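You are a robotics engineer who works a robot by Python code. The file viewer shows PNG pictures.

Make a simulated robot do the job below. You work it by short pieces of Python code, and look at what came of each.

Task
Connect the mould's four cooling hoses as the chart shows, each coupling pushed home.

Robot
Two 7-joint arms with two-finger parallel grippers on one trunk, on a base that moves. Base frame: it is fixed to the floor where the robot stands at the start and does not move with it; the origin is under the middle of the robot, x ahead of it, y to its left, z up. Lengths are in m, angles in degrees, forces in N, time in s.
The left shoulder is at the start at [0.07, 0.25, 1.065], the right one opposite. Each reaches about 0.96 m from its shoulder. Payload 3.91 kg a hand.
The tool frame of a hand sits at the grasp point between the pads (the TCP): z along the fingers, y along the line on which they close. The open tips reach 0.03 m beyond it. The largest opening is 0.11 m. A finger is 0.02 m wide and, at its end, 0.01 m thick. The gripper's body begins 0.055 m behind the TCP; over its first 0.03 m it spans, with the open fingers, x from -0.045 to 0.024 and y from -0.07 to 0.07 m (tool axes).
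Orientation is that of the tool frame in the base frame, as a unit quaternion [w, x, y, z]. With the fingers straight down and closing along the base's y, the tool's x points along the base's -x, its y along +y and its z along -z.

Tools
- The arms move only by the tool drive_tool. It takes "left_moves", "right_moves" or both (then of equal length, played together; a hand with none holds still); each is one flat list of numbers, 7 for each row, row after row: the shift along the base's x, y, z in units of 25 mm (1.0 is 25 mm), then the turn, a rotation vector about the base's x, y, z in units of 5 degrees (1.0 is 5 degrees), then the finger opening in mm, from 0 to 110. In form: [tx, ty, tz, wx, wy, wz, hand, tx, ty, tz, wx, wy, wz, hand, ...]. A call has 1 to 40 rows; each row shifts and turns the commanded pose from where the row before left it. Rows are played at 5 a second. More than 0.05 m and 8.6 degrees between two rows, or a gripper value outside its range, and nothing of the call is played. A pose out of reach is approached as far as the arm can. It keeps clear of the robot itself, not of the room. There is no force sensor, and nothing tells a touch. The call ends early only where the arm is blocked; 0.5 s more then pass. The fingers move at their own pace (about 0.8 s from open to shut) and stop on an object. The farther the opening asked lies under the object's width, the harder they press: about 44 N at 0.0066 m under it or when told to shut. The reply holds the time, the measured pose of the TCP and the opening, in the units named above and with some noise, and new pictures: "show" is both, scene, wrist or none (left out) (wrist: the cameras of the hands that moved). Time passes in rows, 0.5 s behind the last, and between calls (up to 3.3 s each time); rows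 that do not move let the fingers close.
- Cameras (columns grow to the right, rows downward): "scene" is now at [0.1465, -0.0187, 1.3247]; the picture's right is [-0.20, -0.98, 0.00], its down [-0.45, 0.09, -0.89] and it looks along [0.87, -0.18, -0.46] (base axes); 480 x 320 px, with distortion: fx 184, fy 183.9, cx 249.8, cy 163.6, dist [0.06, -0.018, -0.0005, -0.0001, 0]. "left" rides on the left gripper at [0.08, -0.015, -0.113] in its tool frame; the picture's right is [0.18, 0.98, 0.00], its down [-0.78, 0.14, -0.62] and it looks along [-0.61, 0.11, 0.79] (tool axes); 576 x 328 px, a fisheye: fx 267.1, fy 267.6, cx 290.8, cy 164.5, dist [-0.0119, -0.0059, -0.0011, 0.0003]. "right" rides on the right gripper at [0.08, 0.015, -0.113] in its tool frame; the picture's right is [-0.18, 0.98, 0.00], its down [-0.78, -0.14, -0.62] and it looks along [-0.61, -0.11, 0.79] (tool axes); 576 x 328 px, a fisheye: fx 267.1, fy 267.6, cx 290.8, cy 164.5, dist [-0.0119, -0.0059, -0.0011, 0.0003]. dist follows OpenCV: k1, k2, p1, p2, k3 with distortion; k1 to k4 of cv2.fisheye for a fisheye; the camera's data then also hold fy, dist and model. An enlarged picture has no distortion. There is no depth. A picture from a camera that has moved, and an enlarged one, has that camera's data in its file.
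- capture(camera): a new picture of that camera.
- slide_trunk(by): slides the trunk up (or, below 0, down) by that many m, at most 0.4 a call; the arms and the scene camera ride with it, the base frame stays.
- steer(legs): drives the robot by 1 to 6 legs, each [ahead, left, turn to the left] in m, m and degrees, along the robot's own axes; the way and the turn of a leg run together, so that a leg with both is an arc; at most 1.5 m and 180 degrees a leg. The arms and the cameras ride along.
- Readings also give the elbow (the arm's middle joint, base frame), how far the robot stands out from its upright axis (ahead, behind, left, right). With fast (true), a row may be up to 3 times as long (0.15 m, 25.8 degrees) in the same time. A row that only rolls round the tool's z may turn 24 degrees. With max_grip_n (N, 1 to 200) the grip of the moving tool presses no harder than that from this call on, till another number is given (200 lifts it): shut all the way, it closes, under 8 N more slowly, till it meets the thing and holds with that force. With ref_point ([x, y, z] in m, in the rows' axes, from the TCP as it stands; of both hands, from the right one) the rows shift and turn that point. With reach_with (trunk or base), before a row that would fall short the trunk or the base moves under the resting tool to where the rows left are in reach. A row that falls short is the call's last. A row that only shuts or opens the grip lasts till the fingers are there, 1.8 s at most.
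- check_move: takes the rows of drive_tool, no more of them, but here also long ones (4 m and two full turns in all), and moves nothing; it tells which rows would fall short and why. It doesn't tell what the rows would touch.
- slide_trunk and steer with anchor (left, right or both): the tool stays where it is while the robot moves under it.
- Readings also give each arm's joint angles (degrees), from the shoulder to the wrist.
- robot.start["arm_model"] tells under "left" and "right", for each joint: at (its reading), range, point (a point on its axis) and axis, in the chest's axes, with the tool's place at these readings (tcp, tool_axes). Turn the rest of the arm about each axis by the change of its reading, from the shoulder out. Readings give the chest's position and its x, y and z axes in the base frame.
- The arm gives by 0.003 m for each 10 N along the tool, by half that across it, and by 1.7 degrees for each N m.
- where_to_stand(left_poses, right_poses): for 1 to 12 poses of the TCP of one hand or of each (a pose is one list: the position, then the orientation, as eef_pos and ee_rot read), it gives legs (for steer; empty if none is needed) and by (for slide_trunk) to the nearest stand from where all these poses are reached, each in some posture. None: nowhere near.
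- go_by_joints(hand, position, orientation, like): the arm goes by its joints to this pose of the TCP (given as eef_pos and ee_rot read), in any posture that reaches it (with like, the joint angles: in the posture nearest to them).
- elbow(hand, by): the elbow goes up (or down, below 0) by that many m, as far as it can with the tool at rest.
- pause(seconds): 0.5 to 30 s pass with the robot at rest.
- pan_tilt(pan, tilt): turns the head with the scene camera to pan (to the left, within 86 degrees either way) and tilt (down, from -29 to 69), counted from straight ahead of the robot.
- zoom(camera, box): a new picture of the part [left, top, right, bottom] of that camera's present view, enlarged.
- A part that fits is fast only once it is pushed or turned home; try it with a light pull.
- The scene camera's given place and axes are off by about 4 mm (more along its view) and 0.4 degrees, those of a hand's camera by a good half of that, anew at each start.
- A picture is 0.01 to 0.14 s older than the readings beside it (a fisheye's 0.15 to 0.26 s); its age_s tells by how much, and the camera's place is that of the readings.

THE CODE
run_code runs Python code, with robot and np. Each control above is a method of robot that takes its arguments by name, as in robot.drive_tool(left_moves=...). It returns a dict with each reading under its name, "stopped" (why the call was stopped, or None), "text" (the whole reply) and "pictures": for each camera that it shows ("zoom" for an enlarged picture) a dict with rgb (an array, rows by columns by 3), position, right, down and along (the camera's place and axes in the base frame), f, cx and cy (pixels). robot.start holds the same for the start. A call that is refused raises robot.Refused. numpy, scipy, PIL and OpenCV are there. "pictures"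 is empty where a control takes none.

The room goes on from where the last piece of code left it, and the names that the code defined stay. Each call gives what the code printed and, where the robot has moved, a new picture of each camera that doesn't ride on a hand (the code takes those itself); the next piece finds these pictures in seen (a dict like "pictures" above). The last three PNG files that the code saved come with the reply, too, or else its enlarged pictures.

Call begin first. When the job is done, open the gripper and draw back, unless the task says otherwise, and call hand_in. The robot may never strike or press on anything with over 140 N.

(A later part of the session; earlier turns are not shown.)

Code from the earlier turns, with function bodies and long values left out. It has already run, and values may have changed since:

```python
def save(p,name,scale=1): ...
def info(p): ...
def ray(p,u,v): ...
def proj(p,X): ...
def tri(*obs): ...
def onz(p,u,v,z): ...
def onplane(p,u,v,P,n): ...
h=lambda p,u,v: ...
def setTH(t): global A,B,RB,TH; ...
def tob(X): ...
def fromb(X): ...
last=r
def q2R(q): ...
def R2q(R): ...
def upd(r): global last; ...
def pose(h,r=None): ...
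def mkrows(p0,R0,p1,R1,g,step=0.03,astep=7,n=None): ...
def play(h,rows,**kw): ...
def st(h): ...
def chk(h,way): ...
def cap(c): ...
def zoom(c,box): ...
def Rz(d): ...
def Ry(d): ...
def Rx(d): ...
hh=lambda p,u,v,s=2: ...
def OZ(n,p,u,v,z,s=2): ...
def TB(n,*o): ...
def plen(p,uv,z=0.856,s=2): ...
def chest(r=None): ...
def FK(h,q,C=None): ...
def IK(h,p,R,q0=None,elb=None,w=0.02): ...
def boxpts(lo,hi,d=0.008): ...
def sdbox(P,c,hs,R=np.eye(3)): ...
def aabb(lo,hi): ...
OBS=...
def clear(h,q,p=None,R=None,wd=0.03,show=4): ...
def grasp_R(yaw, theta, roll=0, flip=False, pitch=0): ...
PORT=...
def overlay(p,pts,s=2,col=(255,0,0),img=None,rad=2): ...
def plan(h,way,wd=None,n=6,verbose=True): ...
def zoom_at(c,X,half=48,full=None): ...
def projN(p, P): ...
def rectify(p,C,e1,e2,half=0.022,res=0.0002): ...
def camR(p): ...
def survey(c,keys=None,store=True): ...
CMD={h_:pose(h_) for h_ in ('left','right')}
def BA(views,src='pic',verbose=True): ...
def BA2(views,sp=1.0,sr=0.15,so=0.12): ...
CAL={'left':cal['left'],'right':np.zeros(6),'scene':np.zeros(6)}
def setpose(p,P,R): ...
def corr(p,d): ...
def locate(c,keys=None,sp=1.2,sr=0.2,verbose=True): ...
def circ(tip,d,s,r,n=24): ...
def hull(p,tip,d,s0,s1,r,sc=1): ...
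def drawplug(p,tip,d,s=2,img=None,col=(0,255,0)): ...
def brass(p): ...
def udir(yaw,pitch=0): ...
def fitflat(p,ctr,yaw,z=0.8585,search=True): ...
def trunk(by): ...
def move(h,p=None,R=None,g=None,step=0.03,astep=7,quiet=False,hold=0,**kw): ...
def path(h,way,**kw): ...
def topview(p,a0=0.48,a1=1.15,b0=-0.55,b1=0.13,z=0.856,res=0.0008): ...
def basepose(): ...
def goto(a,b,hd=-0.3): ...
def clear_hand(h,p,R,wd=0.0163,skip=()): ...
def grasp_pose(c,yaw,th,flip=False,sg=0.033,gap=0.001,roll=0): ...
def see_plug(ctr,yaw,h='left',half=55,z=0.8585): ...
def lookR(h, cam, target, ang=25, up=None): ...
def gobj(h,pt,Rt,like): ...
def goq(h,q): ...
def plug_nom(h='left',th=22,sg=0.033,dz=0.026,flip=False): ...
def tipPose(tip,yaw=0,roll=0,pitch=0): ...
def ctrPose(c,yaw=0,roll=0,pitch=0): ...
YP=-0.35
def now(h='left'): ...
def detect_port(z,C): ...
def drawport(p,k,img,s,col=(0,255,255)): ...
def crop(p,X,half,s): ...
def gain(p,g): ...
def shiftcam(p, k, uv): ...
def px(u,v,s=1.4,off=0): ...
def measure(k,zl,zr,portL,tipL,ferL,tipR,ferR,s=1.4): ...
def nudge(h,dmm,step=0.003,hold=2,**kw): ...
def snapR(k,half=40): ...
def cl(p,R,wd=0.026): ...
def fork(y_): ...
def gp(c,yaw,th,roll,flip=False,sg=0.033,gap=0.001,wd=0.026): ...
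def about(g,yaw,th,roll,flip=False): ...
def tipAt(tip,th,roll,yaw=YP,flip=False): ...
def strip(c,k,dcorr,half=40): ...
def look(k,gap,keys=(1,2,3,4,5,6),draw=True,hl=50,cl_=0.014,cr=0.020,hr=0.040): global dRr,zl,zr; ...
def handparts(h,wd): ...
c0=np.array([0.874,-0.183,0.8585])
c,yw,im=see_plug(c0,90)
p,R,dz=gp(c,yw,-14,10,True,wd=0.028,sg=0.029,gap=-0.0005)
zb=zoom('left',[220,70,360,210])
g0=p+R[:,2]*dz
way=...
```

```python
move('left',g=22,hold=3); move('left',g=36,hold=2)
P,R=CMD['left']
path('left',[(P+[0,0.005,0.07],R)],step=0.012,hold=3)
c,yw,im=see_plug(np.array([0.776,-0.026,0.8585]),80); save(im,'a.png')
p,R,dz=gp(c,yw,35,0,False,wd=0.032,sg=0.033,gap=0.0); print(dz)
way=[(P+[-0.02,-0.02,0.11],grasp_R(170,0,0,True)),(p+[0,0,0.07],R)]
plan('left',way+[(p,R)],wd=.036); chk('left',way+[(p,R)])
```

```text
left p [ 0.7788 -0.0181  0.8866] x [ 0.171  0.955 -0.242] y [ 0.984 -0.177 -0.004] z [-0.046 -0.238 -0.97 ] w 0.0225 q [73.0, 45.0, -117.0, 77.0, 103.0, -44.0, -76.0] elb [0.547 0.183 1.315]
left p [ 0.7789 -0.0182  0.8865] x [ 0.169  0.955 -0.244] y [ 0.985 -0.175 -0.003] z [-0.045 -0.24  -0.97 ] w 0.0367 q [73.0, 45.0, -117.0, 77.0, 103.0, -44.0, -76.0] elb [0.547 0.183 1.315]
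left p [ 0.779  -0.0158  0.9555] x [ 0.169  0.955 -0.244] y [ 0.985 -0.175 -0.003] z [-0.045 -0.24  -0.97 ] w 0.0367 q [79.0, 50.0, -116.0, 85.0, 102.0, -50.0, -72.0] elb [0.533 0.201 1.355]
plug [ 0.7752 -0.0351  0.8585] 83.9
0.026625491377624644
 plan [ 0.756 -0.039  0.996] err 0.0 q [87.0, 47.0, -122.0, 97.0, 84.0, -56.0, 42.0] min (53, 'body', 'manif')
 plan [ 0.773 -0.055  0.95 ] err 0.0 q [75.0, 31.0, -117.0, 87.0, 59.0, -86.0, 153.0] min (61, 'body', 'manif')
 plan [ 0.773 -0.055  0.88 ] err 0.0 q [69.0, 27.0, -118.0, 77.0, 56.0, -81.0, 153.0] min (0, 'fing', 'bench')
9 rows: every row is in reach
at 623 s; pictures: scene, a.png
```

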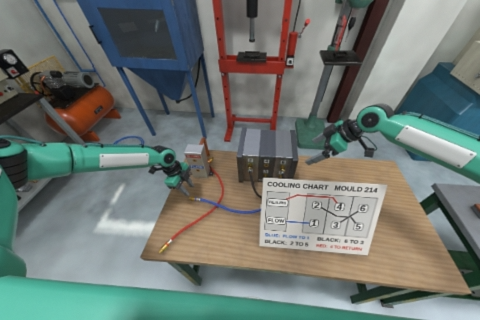

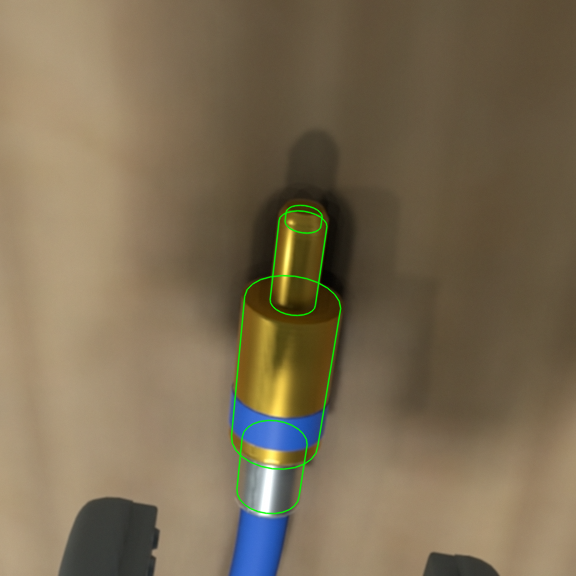

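```python
path('left',way,step=0.015,astep=6,hold=3); now()
c2,yw2,im1=see_plug(c,yw)
path('left',[(p+[0,0,0.018],R)],step=0.01,hold=3)
c3,yw3,im2=see_plug(c,yw)
save(np.hstack([im1,im2]),'a.png')
```

```text
left p [ 0.7569 -0.0387  0.9958] x [-0.984  0.179  0.001] y [ 0.179  0.984 -0.006] z [-0.002 -0.006 -1.   ] w 0.0367 q [88.0, 48.0, -122.0, 98.0, 84.0, -57.0, 42.0] elb [0.545 0.196 1.392]
left p [ 0.7728 -0.0558  0.9504] x [-0.09  -0.814 -0.573] y [-0.994  0.111 -0.001] z [ 0.065  0.57  -0.819] w 0.0367 q [76.0, 31.0, -117.0, 88.0, 59.0, -86.0, 154.0] elb [0.607 0.1   1.322]
  clear [(62, 'body', 'manif'), (70, 'fing', 'bench'), (86, 'wrist', 'plateL'), (89, 'body', 'plateL')]
plug [ 0.7745 -0.0378  0.8585] 82.0
left p [ 0.7735 -0.0552  0.8963] x [-0.091 -0.814 -0.574] y [-0.994  0.11   0.001] z [ 0.062  0.57  -0.819] w 0.0367 q [71.0, 28.0, -118.0, 81.0, 57.0, -82.0, 154.0] elb [0.603 0.079 1.291]
plug [ 0.7733 -0.0349  0.8585] 78.7
at 634 s; pictures: scene, a.png
```

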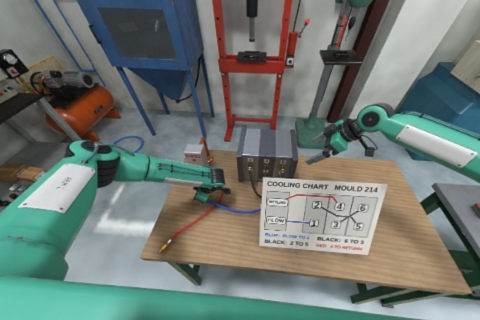

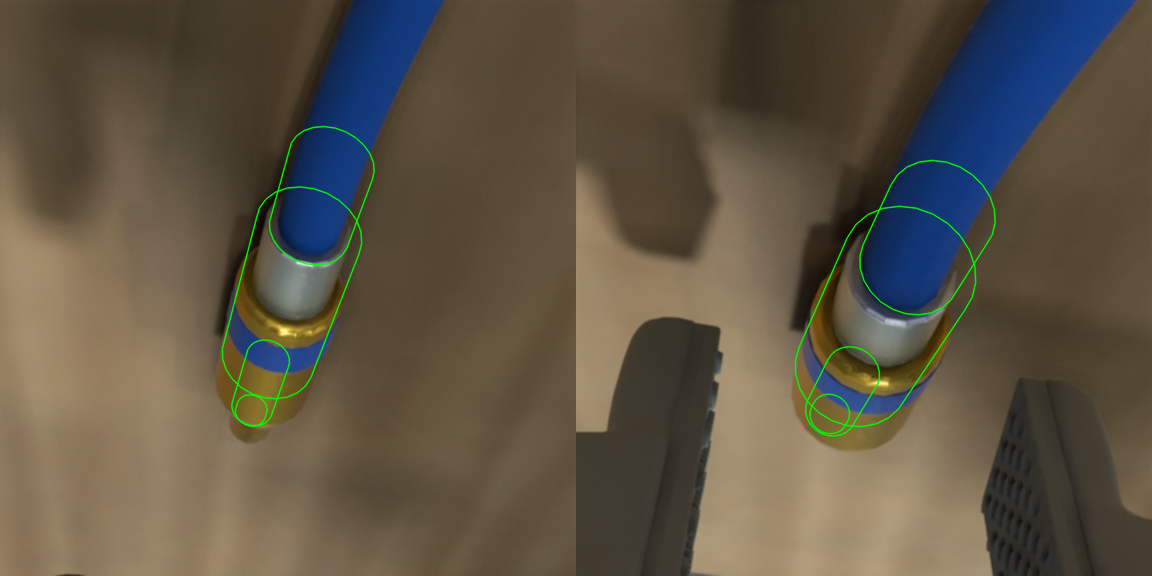

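```python
Rv=grasp_R(83,12)
path('left',[(np.array([0.776,-0.045,0.95]),Rv)],step=0.012,astep=4,hold=3)
C0=np.array([0.775,-0.031,0.862])
zl=gain(corr(zoom_at('left',C0,half=45),CAL['left']),.8)
dS,v,imS=locate('scene',keys=['F','R',1,4],sp=4,sr=0.4)
z_=corr(zoom_at('scene',C0,half=36),dS); zr=gain(crop(z_,C0,90,288.01/90),.8)
d=udir(83,-15); T=C0+d*0.031
save(np.hstack([drawplug(zl,T,d,s=1),drawplug(zr,T,d,s=1)]),'b.png',1.4)
```

```text
left p [ 0.7775 -0.0441  0.9483] x [-0.116 -0.972 -0.205] y [-0.993  0.118  0.002] z [ 0.023  0.203 -0.979] w 0.0367 q [76.0, 42.0, -112.0, 90.0, 69.0, -69.0, 141.0] elb [0.566 0.164 1.328]
locate scene [4] [ 0.79  0.66 -0.08 -0.1   0.12  0.01] res 0.0
at 636 s; pictures: scene, b.png
```

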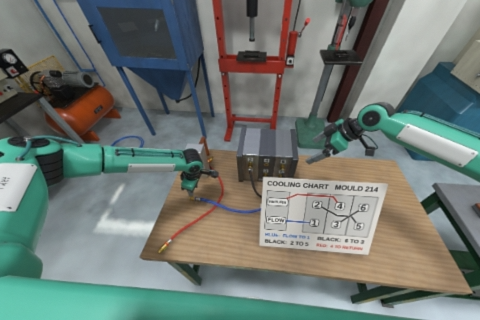

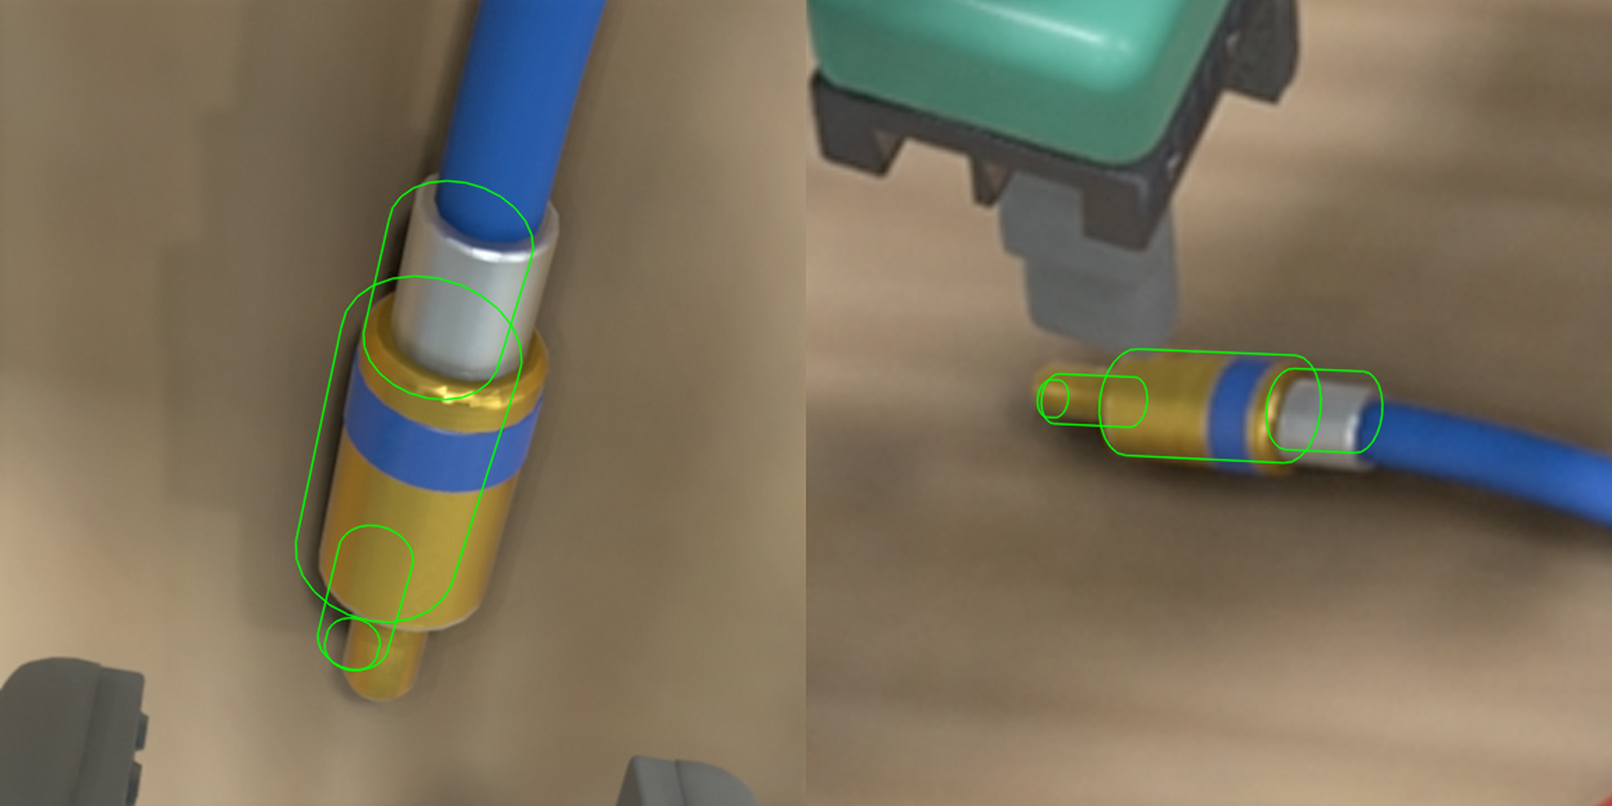

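```python
t,d=measure('F',zl,zr,None,(379,674),(488,213),(1046,386),(1366,427)); print(t,t-d*0.030)
```

```text
tip-port mm [-133.2   15.4  -52.3] [0.4, 0.4] [0.1, 0.1] len 55.9 yaw 83.7 pitch -6.0
[ 0.7757 -0.0041  0.8624] [ 0.7724 -0.0338  0.8656]
at 636 s; pictures: b.png
```

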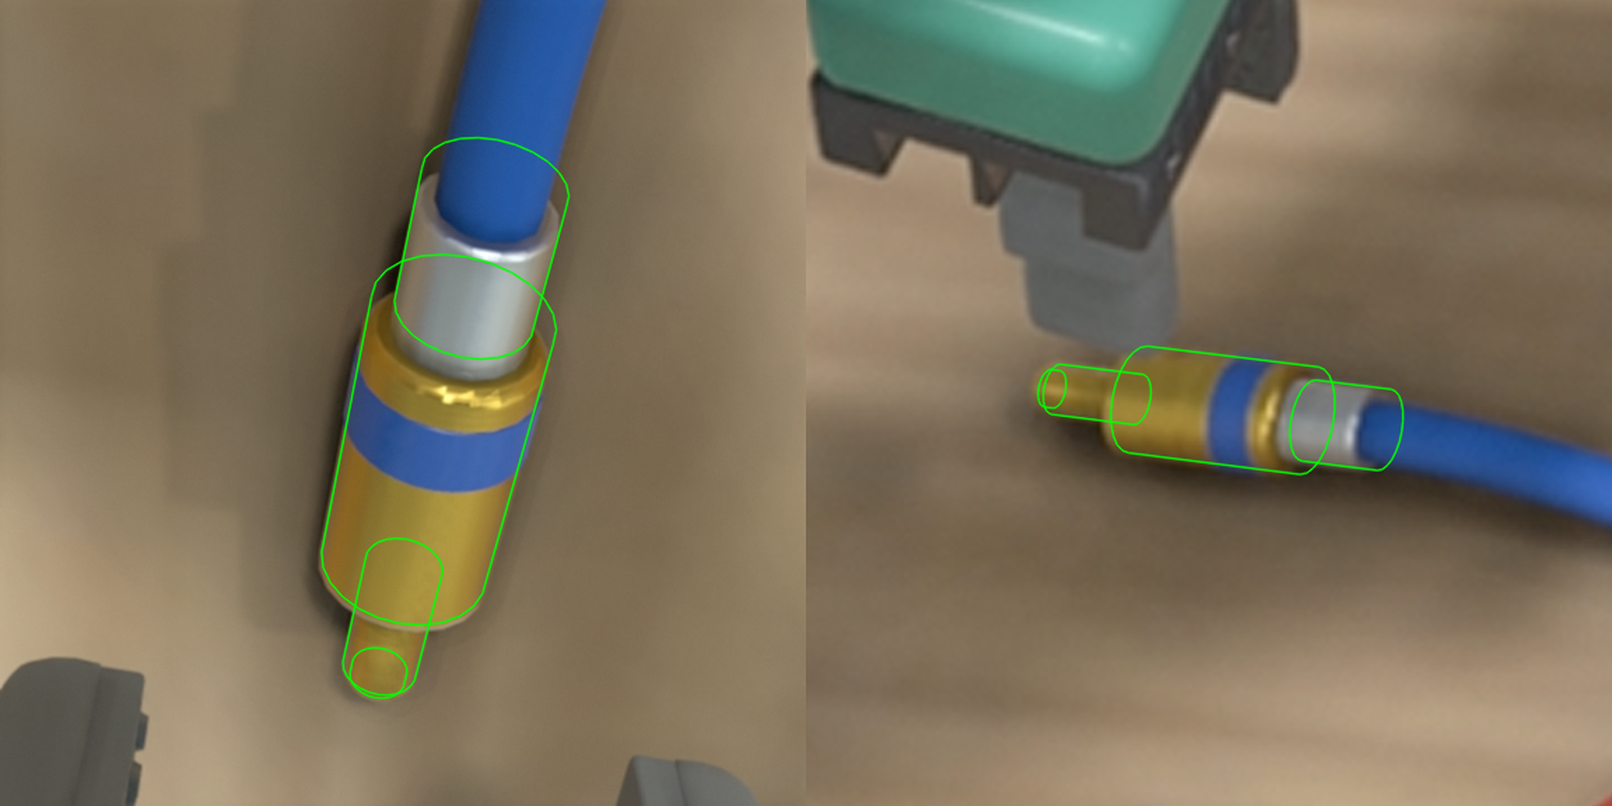

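```python
c=np.array([0.7728,-0.0305,0.860])
p,R,dz=gp(c,83.7,29,0,False,wd=0.032,sg=0.032,gap=0.0005); print(dz)
path('left',[(p+[0,0,0.025],R),(p,R)],step=0.008,astep=3,g=32,hold=2); now()
def sideS(C,hf=90): return gain(crop(corr(zoom_at('scene',C,half=36),dS),C,hf,288.01/hf),.8)['rgb']
save(np.hstack([zoom('left',[220,70,360,210])['rgb'],sideS(c)]),'a.png')
```

```text
0.024681226869731072
left p [ 0.773  -0.046   0.9055] x [-0.097 -0.87  -0.484] y [-0.994  0.112 -0.002] z [ 0.057  0.481 -0.875] w 0.0324 q [73.0, 32.0, -117.0, 85.0, 59.0, -78.0, 151.0] elb [0.594 0.11  1.3  ]
left p [ 0.7713 -0.0457  0.8816] x [-0.097 -0.87  -0.484] y [-0.994  0.112 -0.002] z [ 0.057  0.481 -0.875] w 0.0324 q [70.0, 31.0, -117.0, 81.0, 58.0, -76.0, 151.0] elb [0.593 0.1   1.286]
  clear [(0, 'fing', 'bench'), (63, 'body', 'manif'), (67, 'body', 'bench'), (73, 'cam', 'bench')]
at 639 s; pictures: scene, a.png
```

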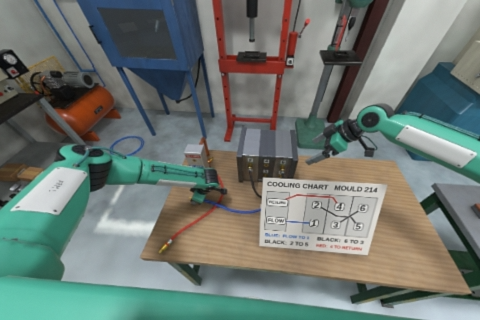

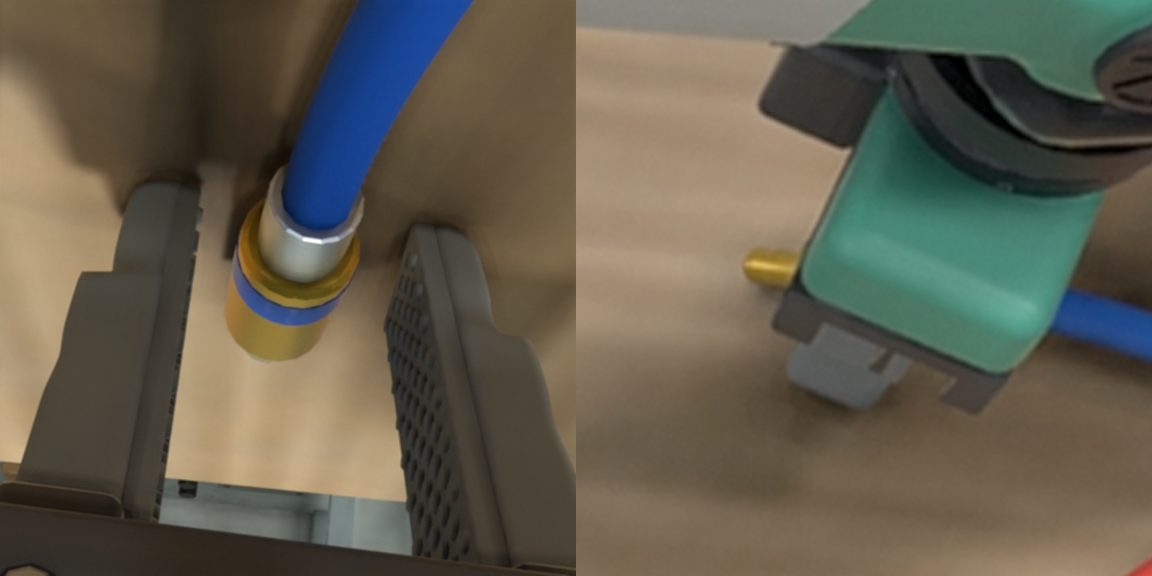

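```python
nudge('left',list(-udir(83.7)*2+[0,0,0.3]),hold=1)
move('left',g=0,hold=2)
zb=zoom('left',[220,70,360,210]); REF_C=zb
P,R=CMD['left']
way=[(P+[0,0.01,0.04],R),(np.array([0.745,0.10,0.95]),R),(np.array([0.73,0.22,1.0]),R)]
plan('left',way,wd=.0164); chk('left',way)
path('left',way,step=0.01,hold=1)
save(np.hstack([zb['rgb'],zoom('left',[220,70,360,210])['rgb']]),'a.png',0.8); save(cap('right'),'b.png',1.5)
```

```text
left p [ 0.7719 -0.0474  0.8826] x [-0.098 -0.871 -0.482] y [-0.994  0.112  0.001] z [ 0.053  0.479 -0.876] w 0.0324 q [70.0, 31.0, -117.0, 81.0, 58.0, -76.0, 151.0] elb [0.595 0.098 1.284]
left p [ 0.7719 -0.0477  0.8828] x [-0.098 -0.869 -0.486] y [-0.994  0.113 -0.001] z [ 0.056  0.483 -0.874] w 0.0164 q [70.0, 31.0, -117.0, 81.0, 58.0, -76.0, 151.0] elb [0.593 0.094 1.286]
 plan [ 0.771 -0.038  0.922] err 0.0 q [74.0, 34.0, -117.0, 86.0, 59.0, -79.0, 150.0] min (8, 'fing', 'bench')
 plan [0.745 0.1   0.95 ] err 0.0 q [78.0, 51.0, -120.0, 92.0, 56.0, -73.0, 142.0] min (45, 'fing', 'bench')
 plan [0.73 0.22 1.  ] err 0.0 q [84.0, 65.0, -120.0, 93.0, 57.0, -70.0, 128.0] min (78, 'fing', 'bench')
5 rows: every row is in reach
left p [ 0.7718 -0.0382  0.9208] x [-0.097 -0.869 -0.485] y [-0.994  0.112 -0.001] z [ 0.056  0.482 -0.874] w 0.0164 q [74.0, 34.0, -117.0, 86.0, 59.0, -78.0, 151.0] elb [0.593 0.118 1.312]
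left p [0.7456 0.1012 0.9488] x [-0.097 -0.869 -0.485] y [-0.994  0.112 -0.001] z [ 0.056  0.482 -0.874] w 0.0162 q [78.0, 51.0, -119.0, 93.0, 56.0, -73.0, 142.0] elb [0.519 0.209 1.349]
left p [0.731  0.2196 1.0004] x [-0.097 -0.869 -0.485] y [-0.994  0.112 -0.001] z [ 0.056  0.482 -0.874] w 0.0162 q [84.0, 65.0, -121.0, 94.0, 56.0, -70.0, 128.0] elb [0.45  0.265 1.386]
at 649 s; pictures: scene, a.png, b.png
```

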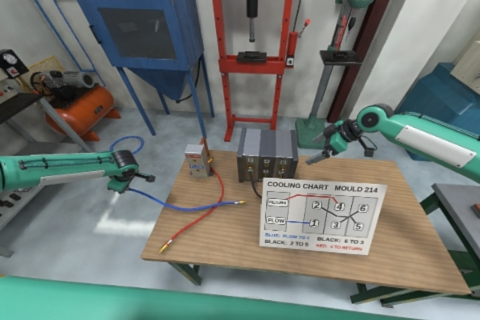

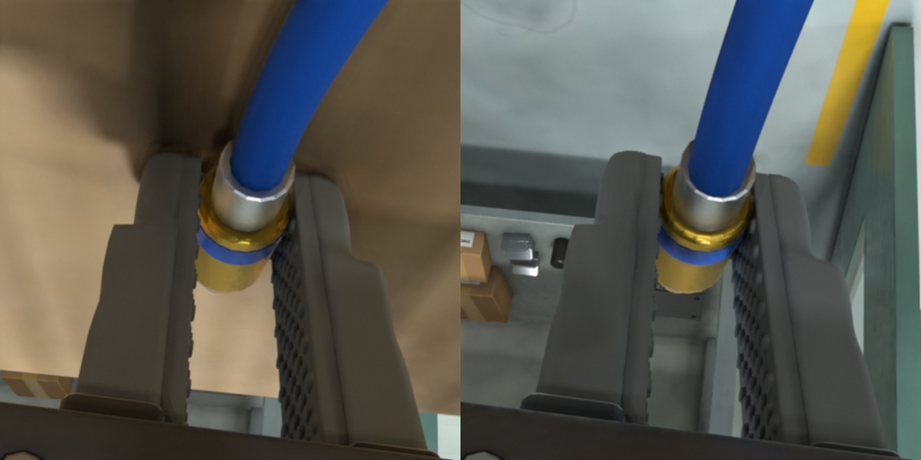

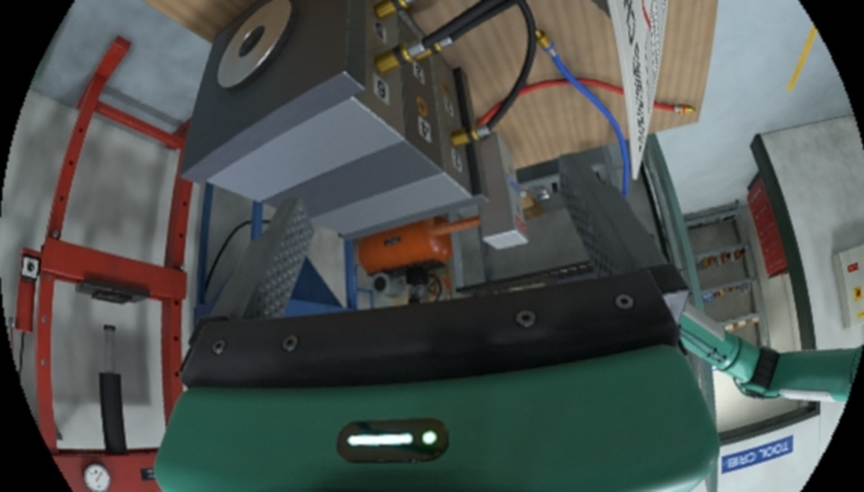

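```python
G=dict(th=35,sg=0.034,dz=0.024,flip=False)
way=[ctrPose([0.745,0.16,1.20],70,0),ctrPose([0.77,0.09,1.36],45,0),ctrPose([0.82,0.02,1.39],-5,0)]
plan('left',way,wd=.0164); chk('left',way)
path('left',way,step=0.009,astep=2.5)
upd(robot.pause(seconds=8))
upd(robot.pan_tilt(pan=12,tilt=42))
ps=cap('scene'); pr=cap('right'); save(ps,'a.png',2); save(pr,'b.png',2)
```

```text
plan [0.74  0.147 1.22 ] err 0.0 q [105.0, 69.0, -114.0, 113.0, 59.0, -93.0, 116.0] min (164, 'body', 'manif')
 plan [0.76 0.08 1.38] err 0.0 q [119.0, 66.0, -105.0, 116.0, 70.0, -97.0, 91.0] min (244, 'fing', 'manif')
 plan [0.806 0.021 1.41 ] err 0.0 q [118.0, 67.0, -100.0, 111.0, 83.0, -73.0, 41.0] min (328, 'fing', 'manif')
7 rows: every row is in reach
left p [0.7414 0.146  1.2183] x [-0.287 -0.771 -0.568] y [-0.939  0.343  0.009] z [ 0.188  0.536 -0.823] w 0.0162 q [104.0, 69.0, -113.0, 114.0, 59.0, -94.0, 115.0] elb [0.423 0.279 1.448]
left p [0.76   0.0805 1.378 ] x [-0.585 -0.575 -0.572] y [-0.702  0.712  0.003] z [ 0.406  0.403 -0.82 ] w 0.0162 q [120.0, 67.0, -106.0, 117.0, 70.0, -97.0, 90.0] elb [0.423 0.269 1.494]
left p [0.8077 0.0228 1.4096] x [-0.817  0.072 -0.572] y [0.085 0.996 0.004] z [ 0.571 -0.045 -0.82 ] w 0.0165 q [118.0, 67.0, -100.0, 111.0, 83.0, -74.0, 40.0] elb [0.421 0.272 1.49 ]
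at 674 s; pictures: scene, a.png, b.png
```

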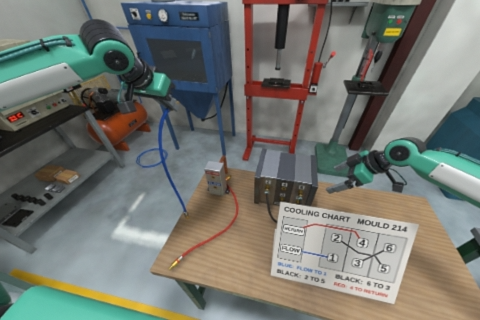

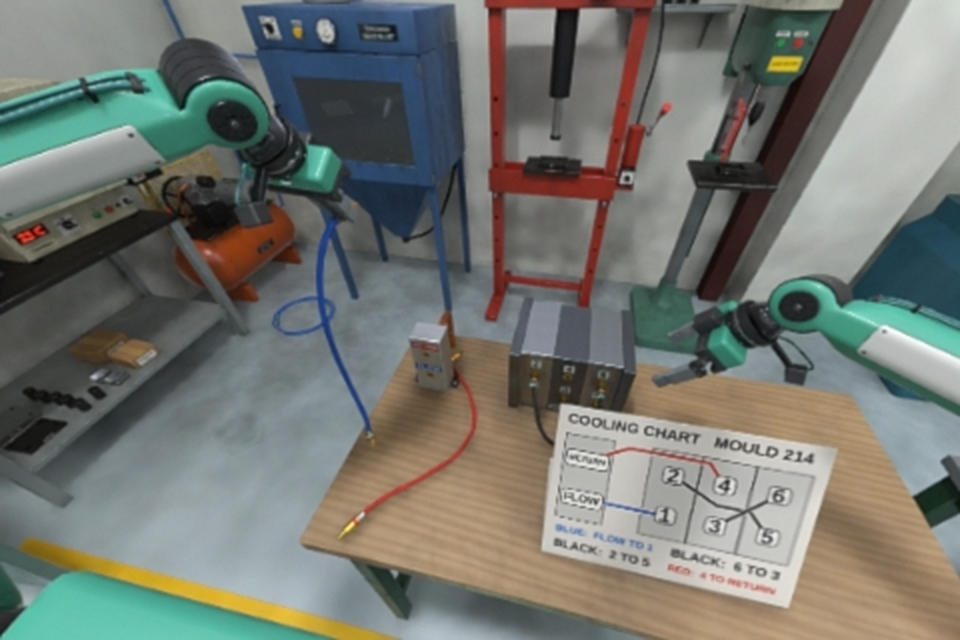

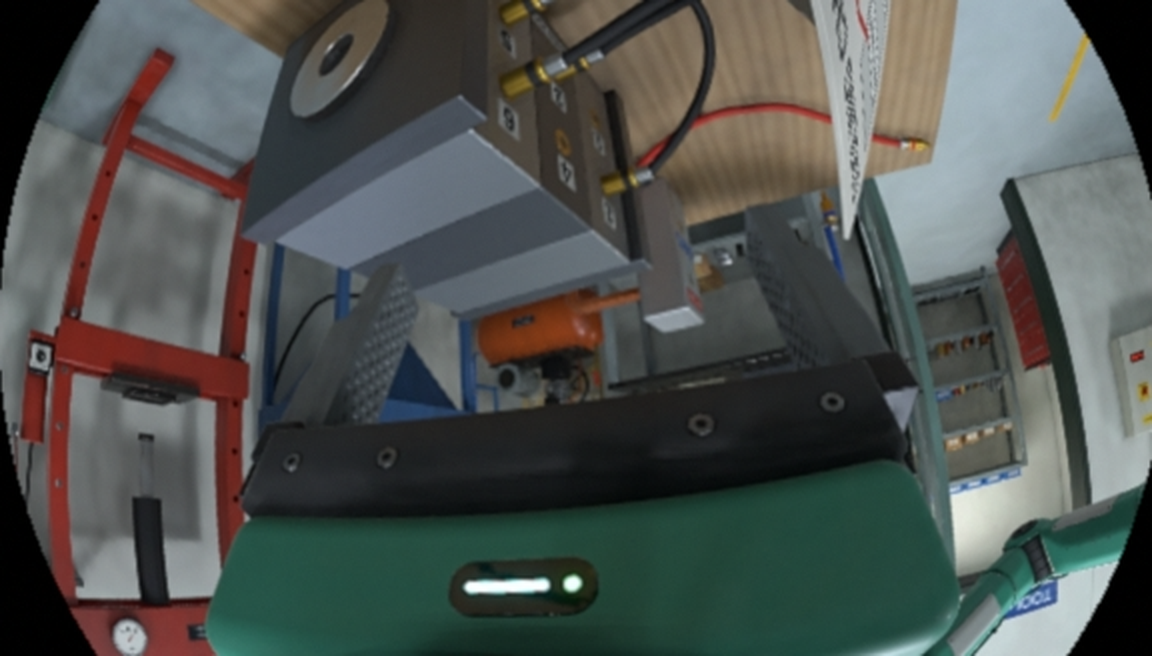

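```python
ps=cap('scene');pl=cap('left');pr=cap('right')
save(ps,'a.png',2);save(pl,'b.png',2);save(pr,'c.png',2)
```

```text
at 675 s; pictures: a.png, b.png, c.png
```

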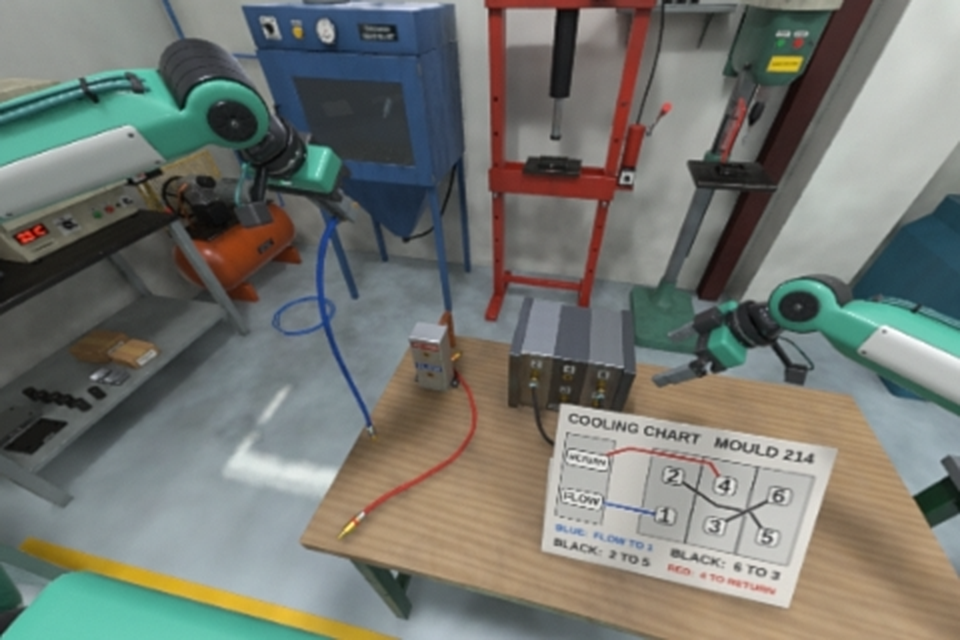

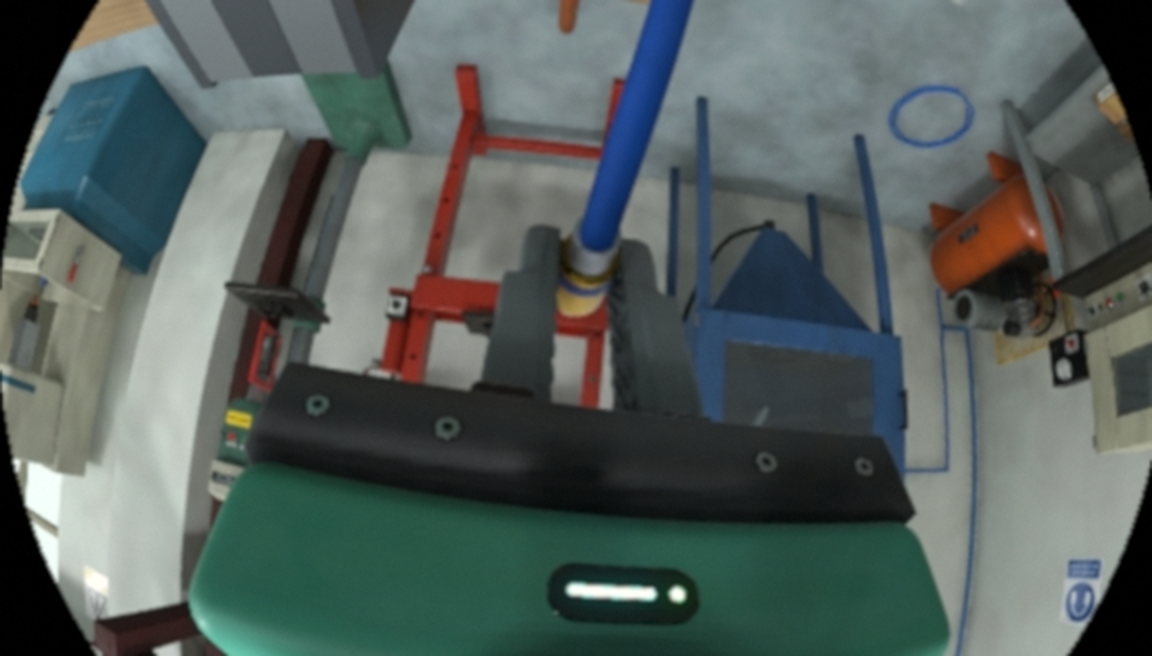

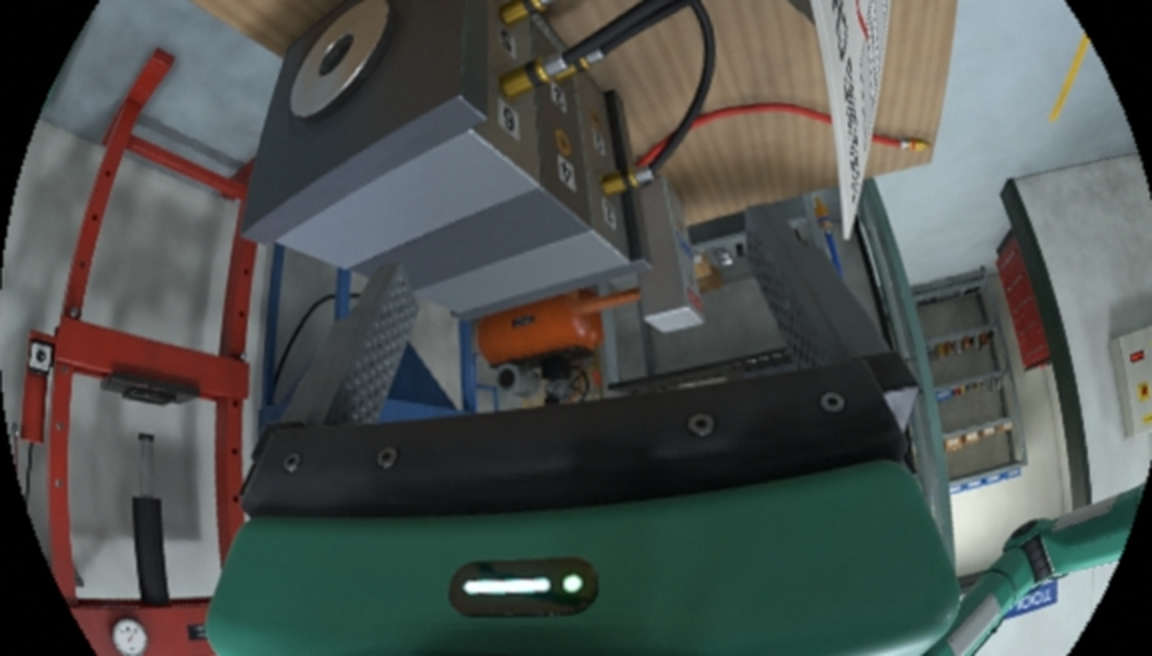

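```python
X=TB('tip',hh(ps,374,437),hh(pr,821,200))
z1=zoom_at('scene',X,half=30); z2=zoom_at('right',X,half=30)
save(z1,'a.png');save(z2,'b.png')
way=[ctrPose([0.87,-0.03,1.37],-5,0),ctrPose([0.86,-0.05,1.30],-10,0),ctrPose([0.82,-0.10,1.22],-10,10),ctrPose([0.80,-0.2,1.05],-5,35),ctrPose([0.83,-0.27,0.94],YP,55),tipPose(PORT[1]-udir(YP)*0.012,YP,55),tipPose(PORT[1]+udir(YP)*0.016,YP,55)]
plan('left',way,wd=0.017)
```

```text
tip [0.7199 0.0514 0.8966] [3.8, 3.8]
 plan [ 0.856 -0.029  1.39 ] err 0.0 q [114.0, 57.0, -101.0, 105.0, 81.0, -70.0, 45.0] min (312, 'fing', 'manif')
 plan [ 0.846 -0.048  1.32 ] err 0.0 q [108.0, 58.0, -104.0, 109.0, 75.0, -63.0, 46.0] min (244, 'fing', 'manif')
 plan [ 0.807 -0.094  1.239] err 0.0 q [100.0, 59.0, -105.0, 117.0, 68.0, -53.0, 59.0] min (180, 'fing', 'manif')
 plan [ 0.787 -0.188  1.066] err 0.0 q [69.0, 52.0, -99.0, 110.0, 39.0, -29.0, 90.0] min (82, 'fing', 'plateL')
 plan [ 0.816 -0.254  0.951] err 0.0 q [44.0, 38.0, -82.0, 89.0, 24.0, -9.0, 99.0] min (51, 'fing', 'plateL')
 plan [ 0.848 -0.272  0.926] err 0.0 q [47.0, 33.0, -85.0, 79.0, 26.0, -5.0, 100.0] min (32, 'fing', 'plateL')
 plan [ 0.876 -0.272  0.926] err 0.0 q [52.0, 30.0, -91.0, 74.0, 29.0, -1.0, 101.0] min (7, 'fing', 'plateL')
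at 675 s; pictures: a.png, b.png
```

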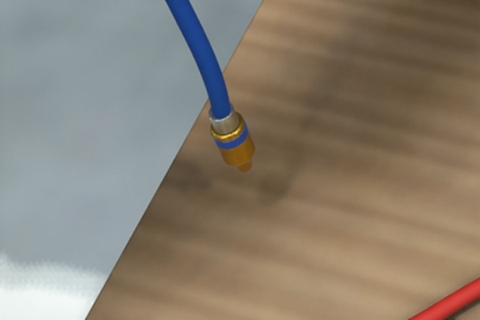

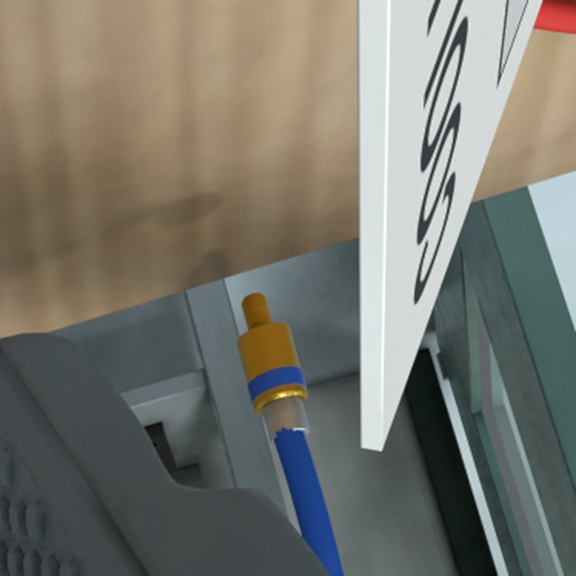

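```python
path('left',[ctrPose([0.86,-0.03,1.385],-5,0)],step=0.012,quiet=True)
path('left',[ctrPose([0.85,-0.04,1.33],-8,0),ctrPose([0.82,-0.07,1.26],-10,5)],step=0.012,hold=2)
ps=cap('scene');pr=cap('right')
save(ps,'a.png',2);save(pr,'c.png',2)
```

```text
left p [ 0.8364 -0.0383  1.3491] x [-0.814  0.116 -0.569] y [ 0.142  0.99  -0.003] z [ 0.563 -0.083 -0.822] w 0.0163 q [112.0, 60.0, -103.0, 110.0, 78.0, -66.0, 46.0] elb [0.469 0.246 1.492]
left p [ 0.8059 -0.0671  1.2789] x [-0.82   0.101 -0.563] y [ 0.177  0.981 -0.082] z [ 0.544 -0.167 -0.822] w 0.0163 q [105.0, 62.0, -105.0, 117.0, 72.0, -59.0, 53.0] elb [0.467 0.253 1.465]
at 681 s; pictures: scene, a.png, c.png
```

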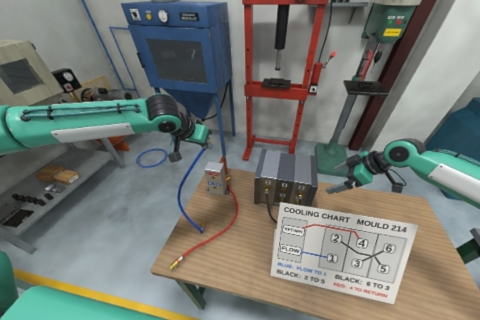

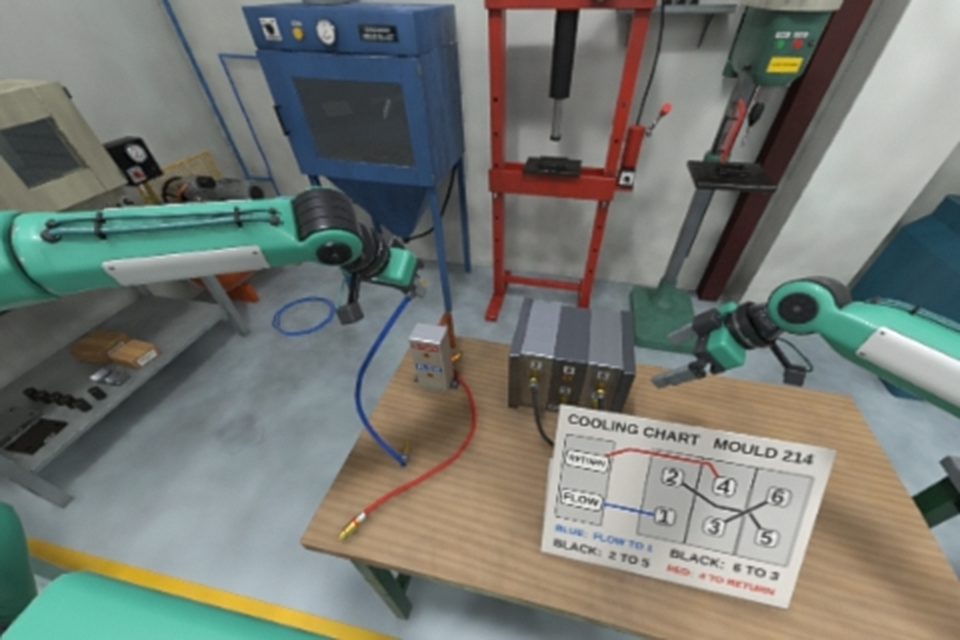

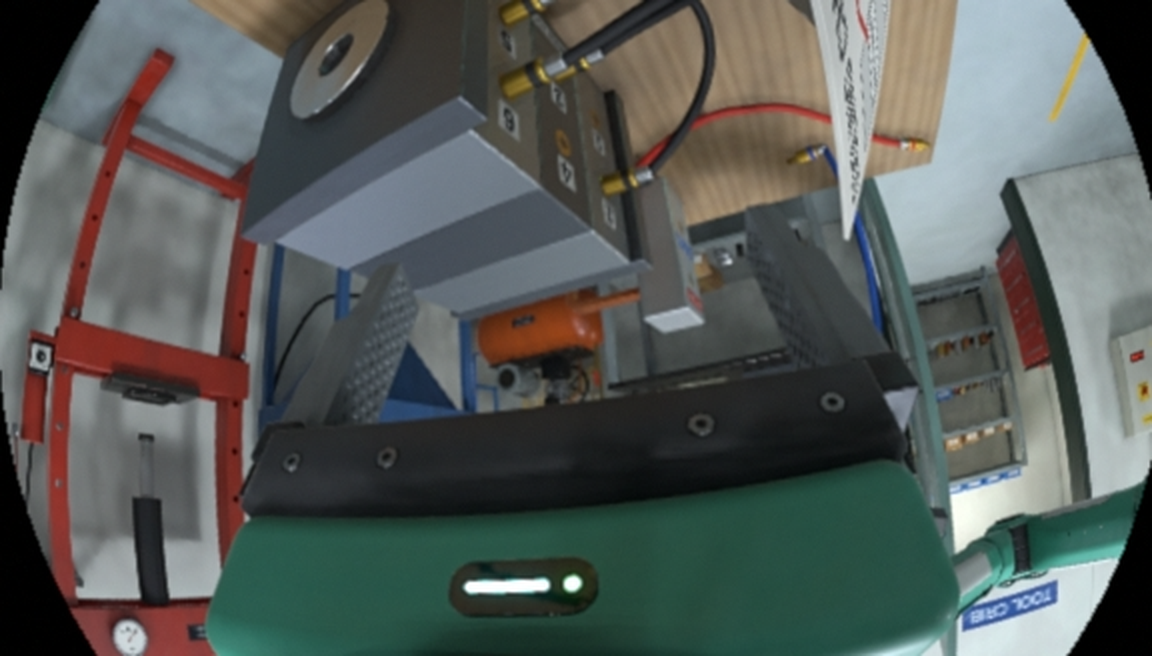

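```python
path('left',[ctrPose([0.81,-0.14,1.15],-10,18),ctrPose([0.81,-0.21,1.05],-5,35)],step=0.012,hold=2)
ps=cap('scene');pr=cap('right')
save(ps,'a.png',2);save(pr,'c.png',2); now()
```

```text
left p [ 0.7978 -0.1322  1.1675] x [-0.84  -0.023 -0.542] y [ 0.173  0.936 -0.307] z [ 0.514 -0.352 -0.782] w 0.0163 q [90.0, 57.0, -106.0, 116.0, 59.0, -43.0, 68.0] elb [0.501 0.234 1.409]
left p [ 0.7985 -0.1974  1.0655] x [-0.848 -0.249 -0.467] y [ 0.076  0.817 -0.572] z [ 0.524 -0.521 -0.674] w 0.0163 q [71.0, 50.0, -100.0, 109.0, 40.0, -28.0, 90.0] elb [0.521 0.204 1.324]
  clear [(70, 'fing', 'plateL'), (90, 'fing', 'mould'), (105, 'body', 'manif'), (118, 'body', 'chart')]
at 688 s; pictures: scene, a.png, c.png
```

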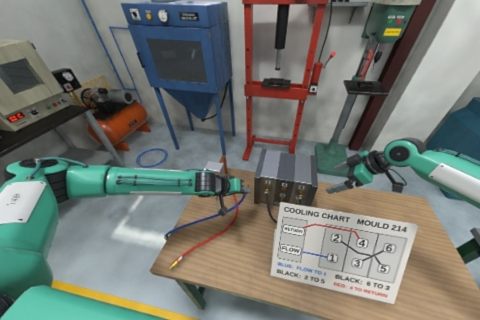

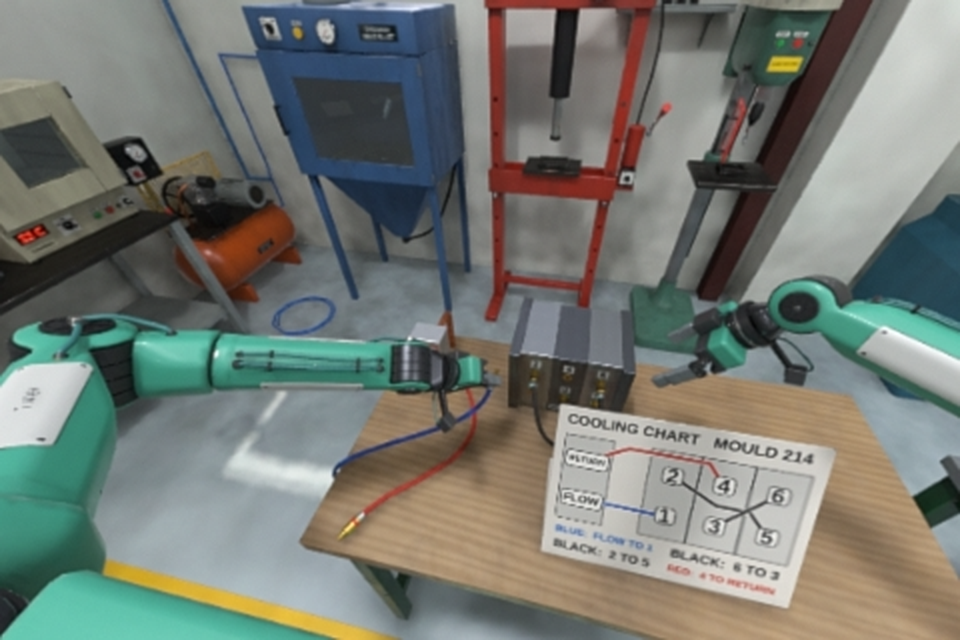

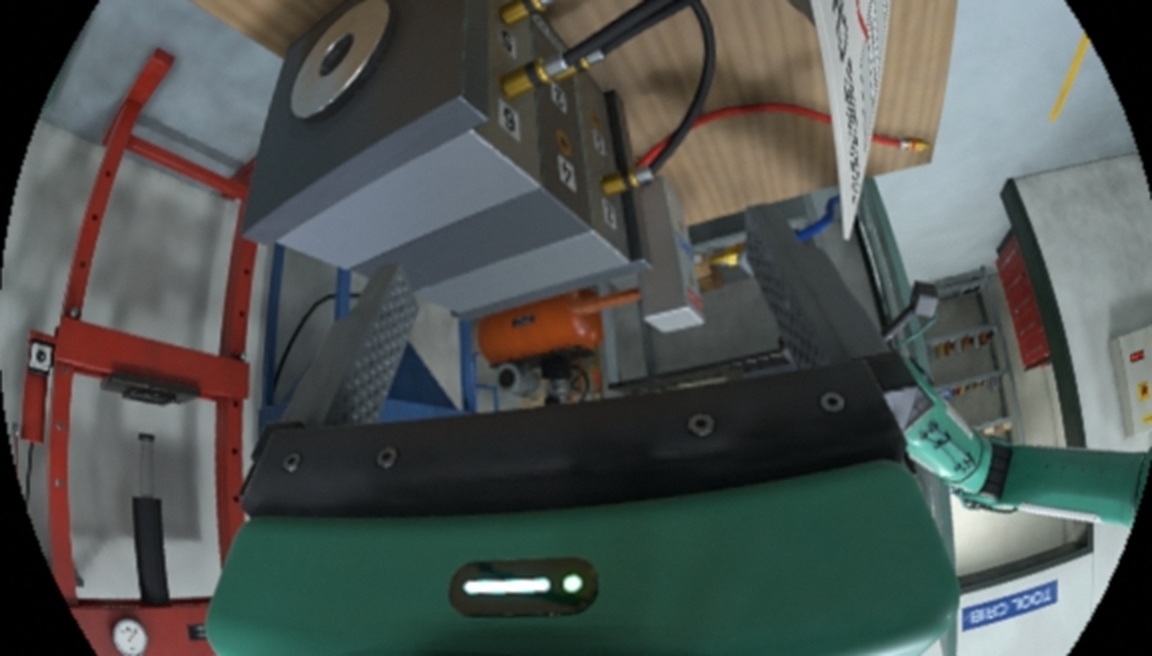

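```python
z1=zoom('scene',[140,195,230,255]); save(z1,'a.png',2)
pl=cap('left'); save(pl,'b.png',2)
OZ('end',ps,336,470,0.86)
```

```text
end [0.6523 0.1165 0.86  ]
at 690 s; pictures: a.png, b.png
```

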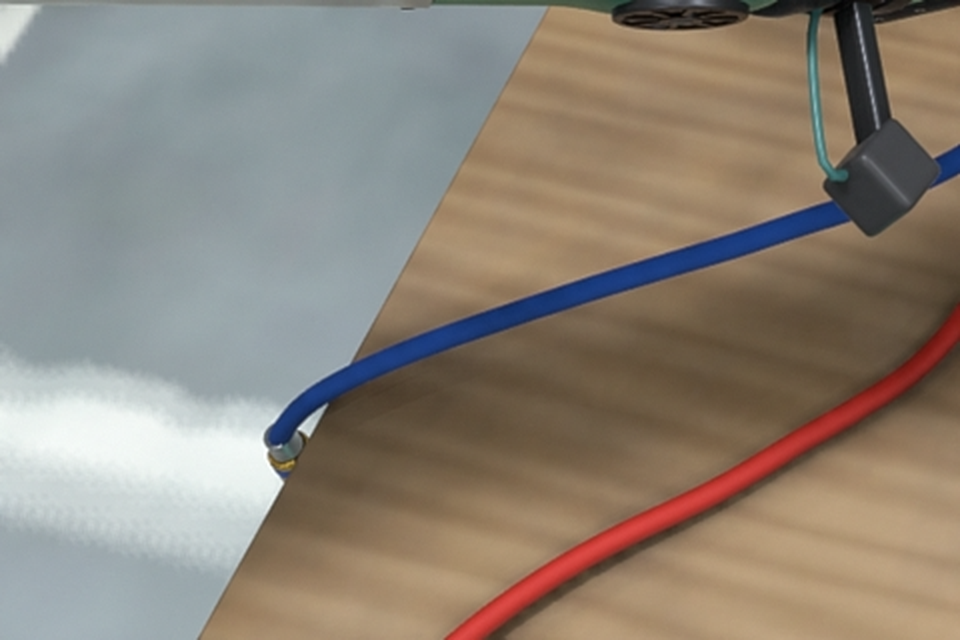

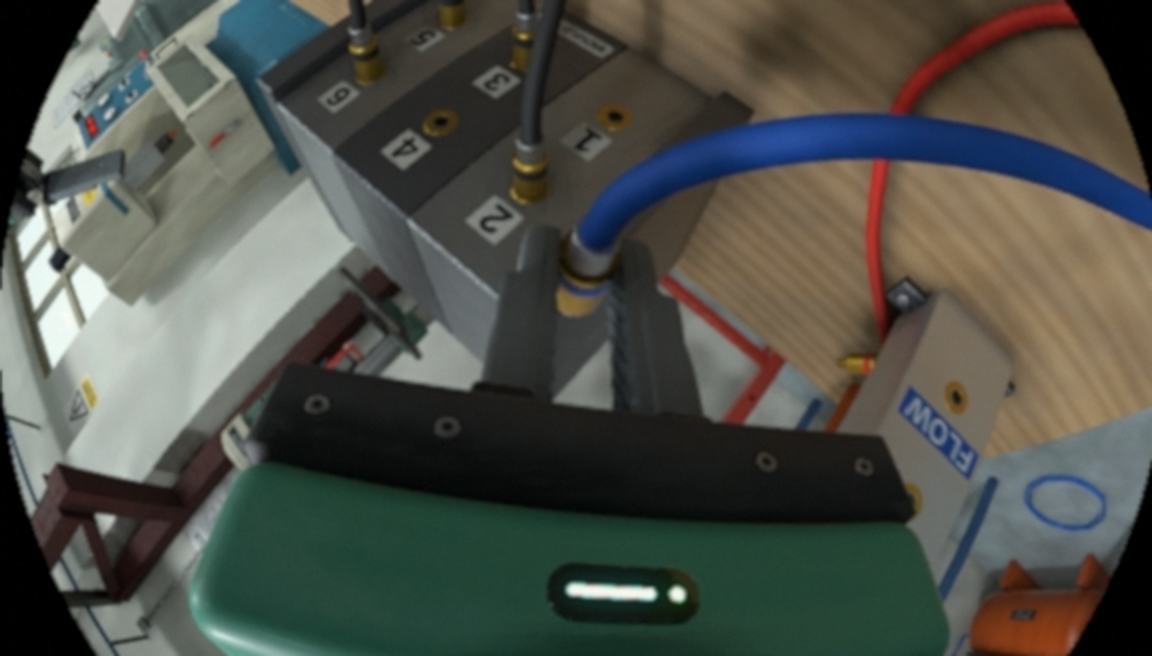

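```python
path('left',[ctrPose([0.82,-0.235,0.98],-3,50),ctrPose([0.835,-0.275,0.93],YP,55)],step=0.008,hold=2)
ps=cap('scene');pr=cap('right');pl=cap('left')
save(ps,'a.png',2);save(pl,'b.png',2);save(pr,'c.png',2); now()
```

```text
left p [ 0.8064 -0.2211  0.9935] x [-0.843 -0.391 -0.369] y [ 0.037  0.641 -0.766] z [ 0.536 -0.66  -0.526] w 0.0163 q [54.0, 46.0, -90.0, 97.0, 32.0, -12.0, 96.0] elb [0.504 0.182 1.242]
left p [ 0.82   -0.2594  0.9413] x [-0.825 -0.457 -0.332] y [ 0.009  0.577 -0.817] z [ 0.565 -0.677 -0.472] w 0.0163 q [43.0, 37.0, -81.0, 87.0, 27.0, -8.0, 95.0] elb [0.496 0.135 1.174]
  clear [(49, 'fing', 'plateL'), (52, 'body', 'bench'), (58, 'fing', 'bench'), (63, 'fing', 'mould')]
at 697 s; pictures: scene, a.png, b.png, c.png
```

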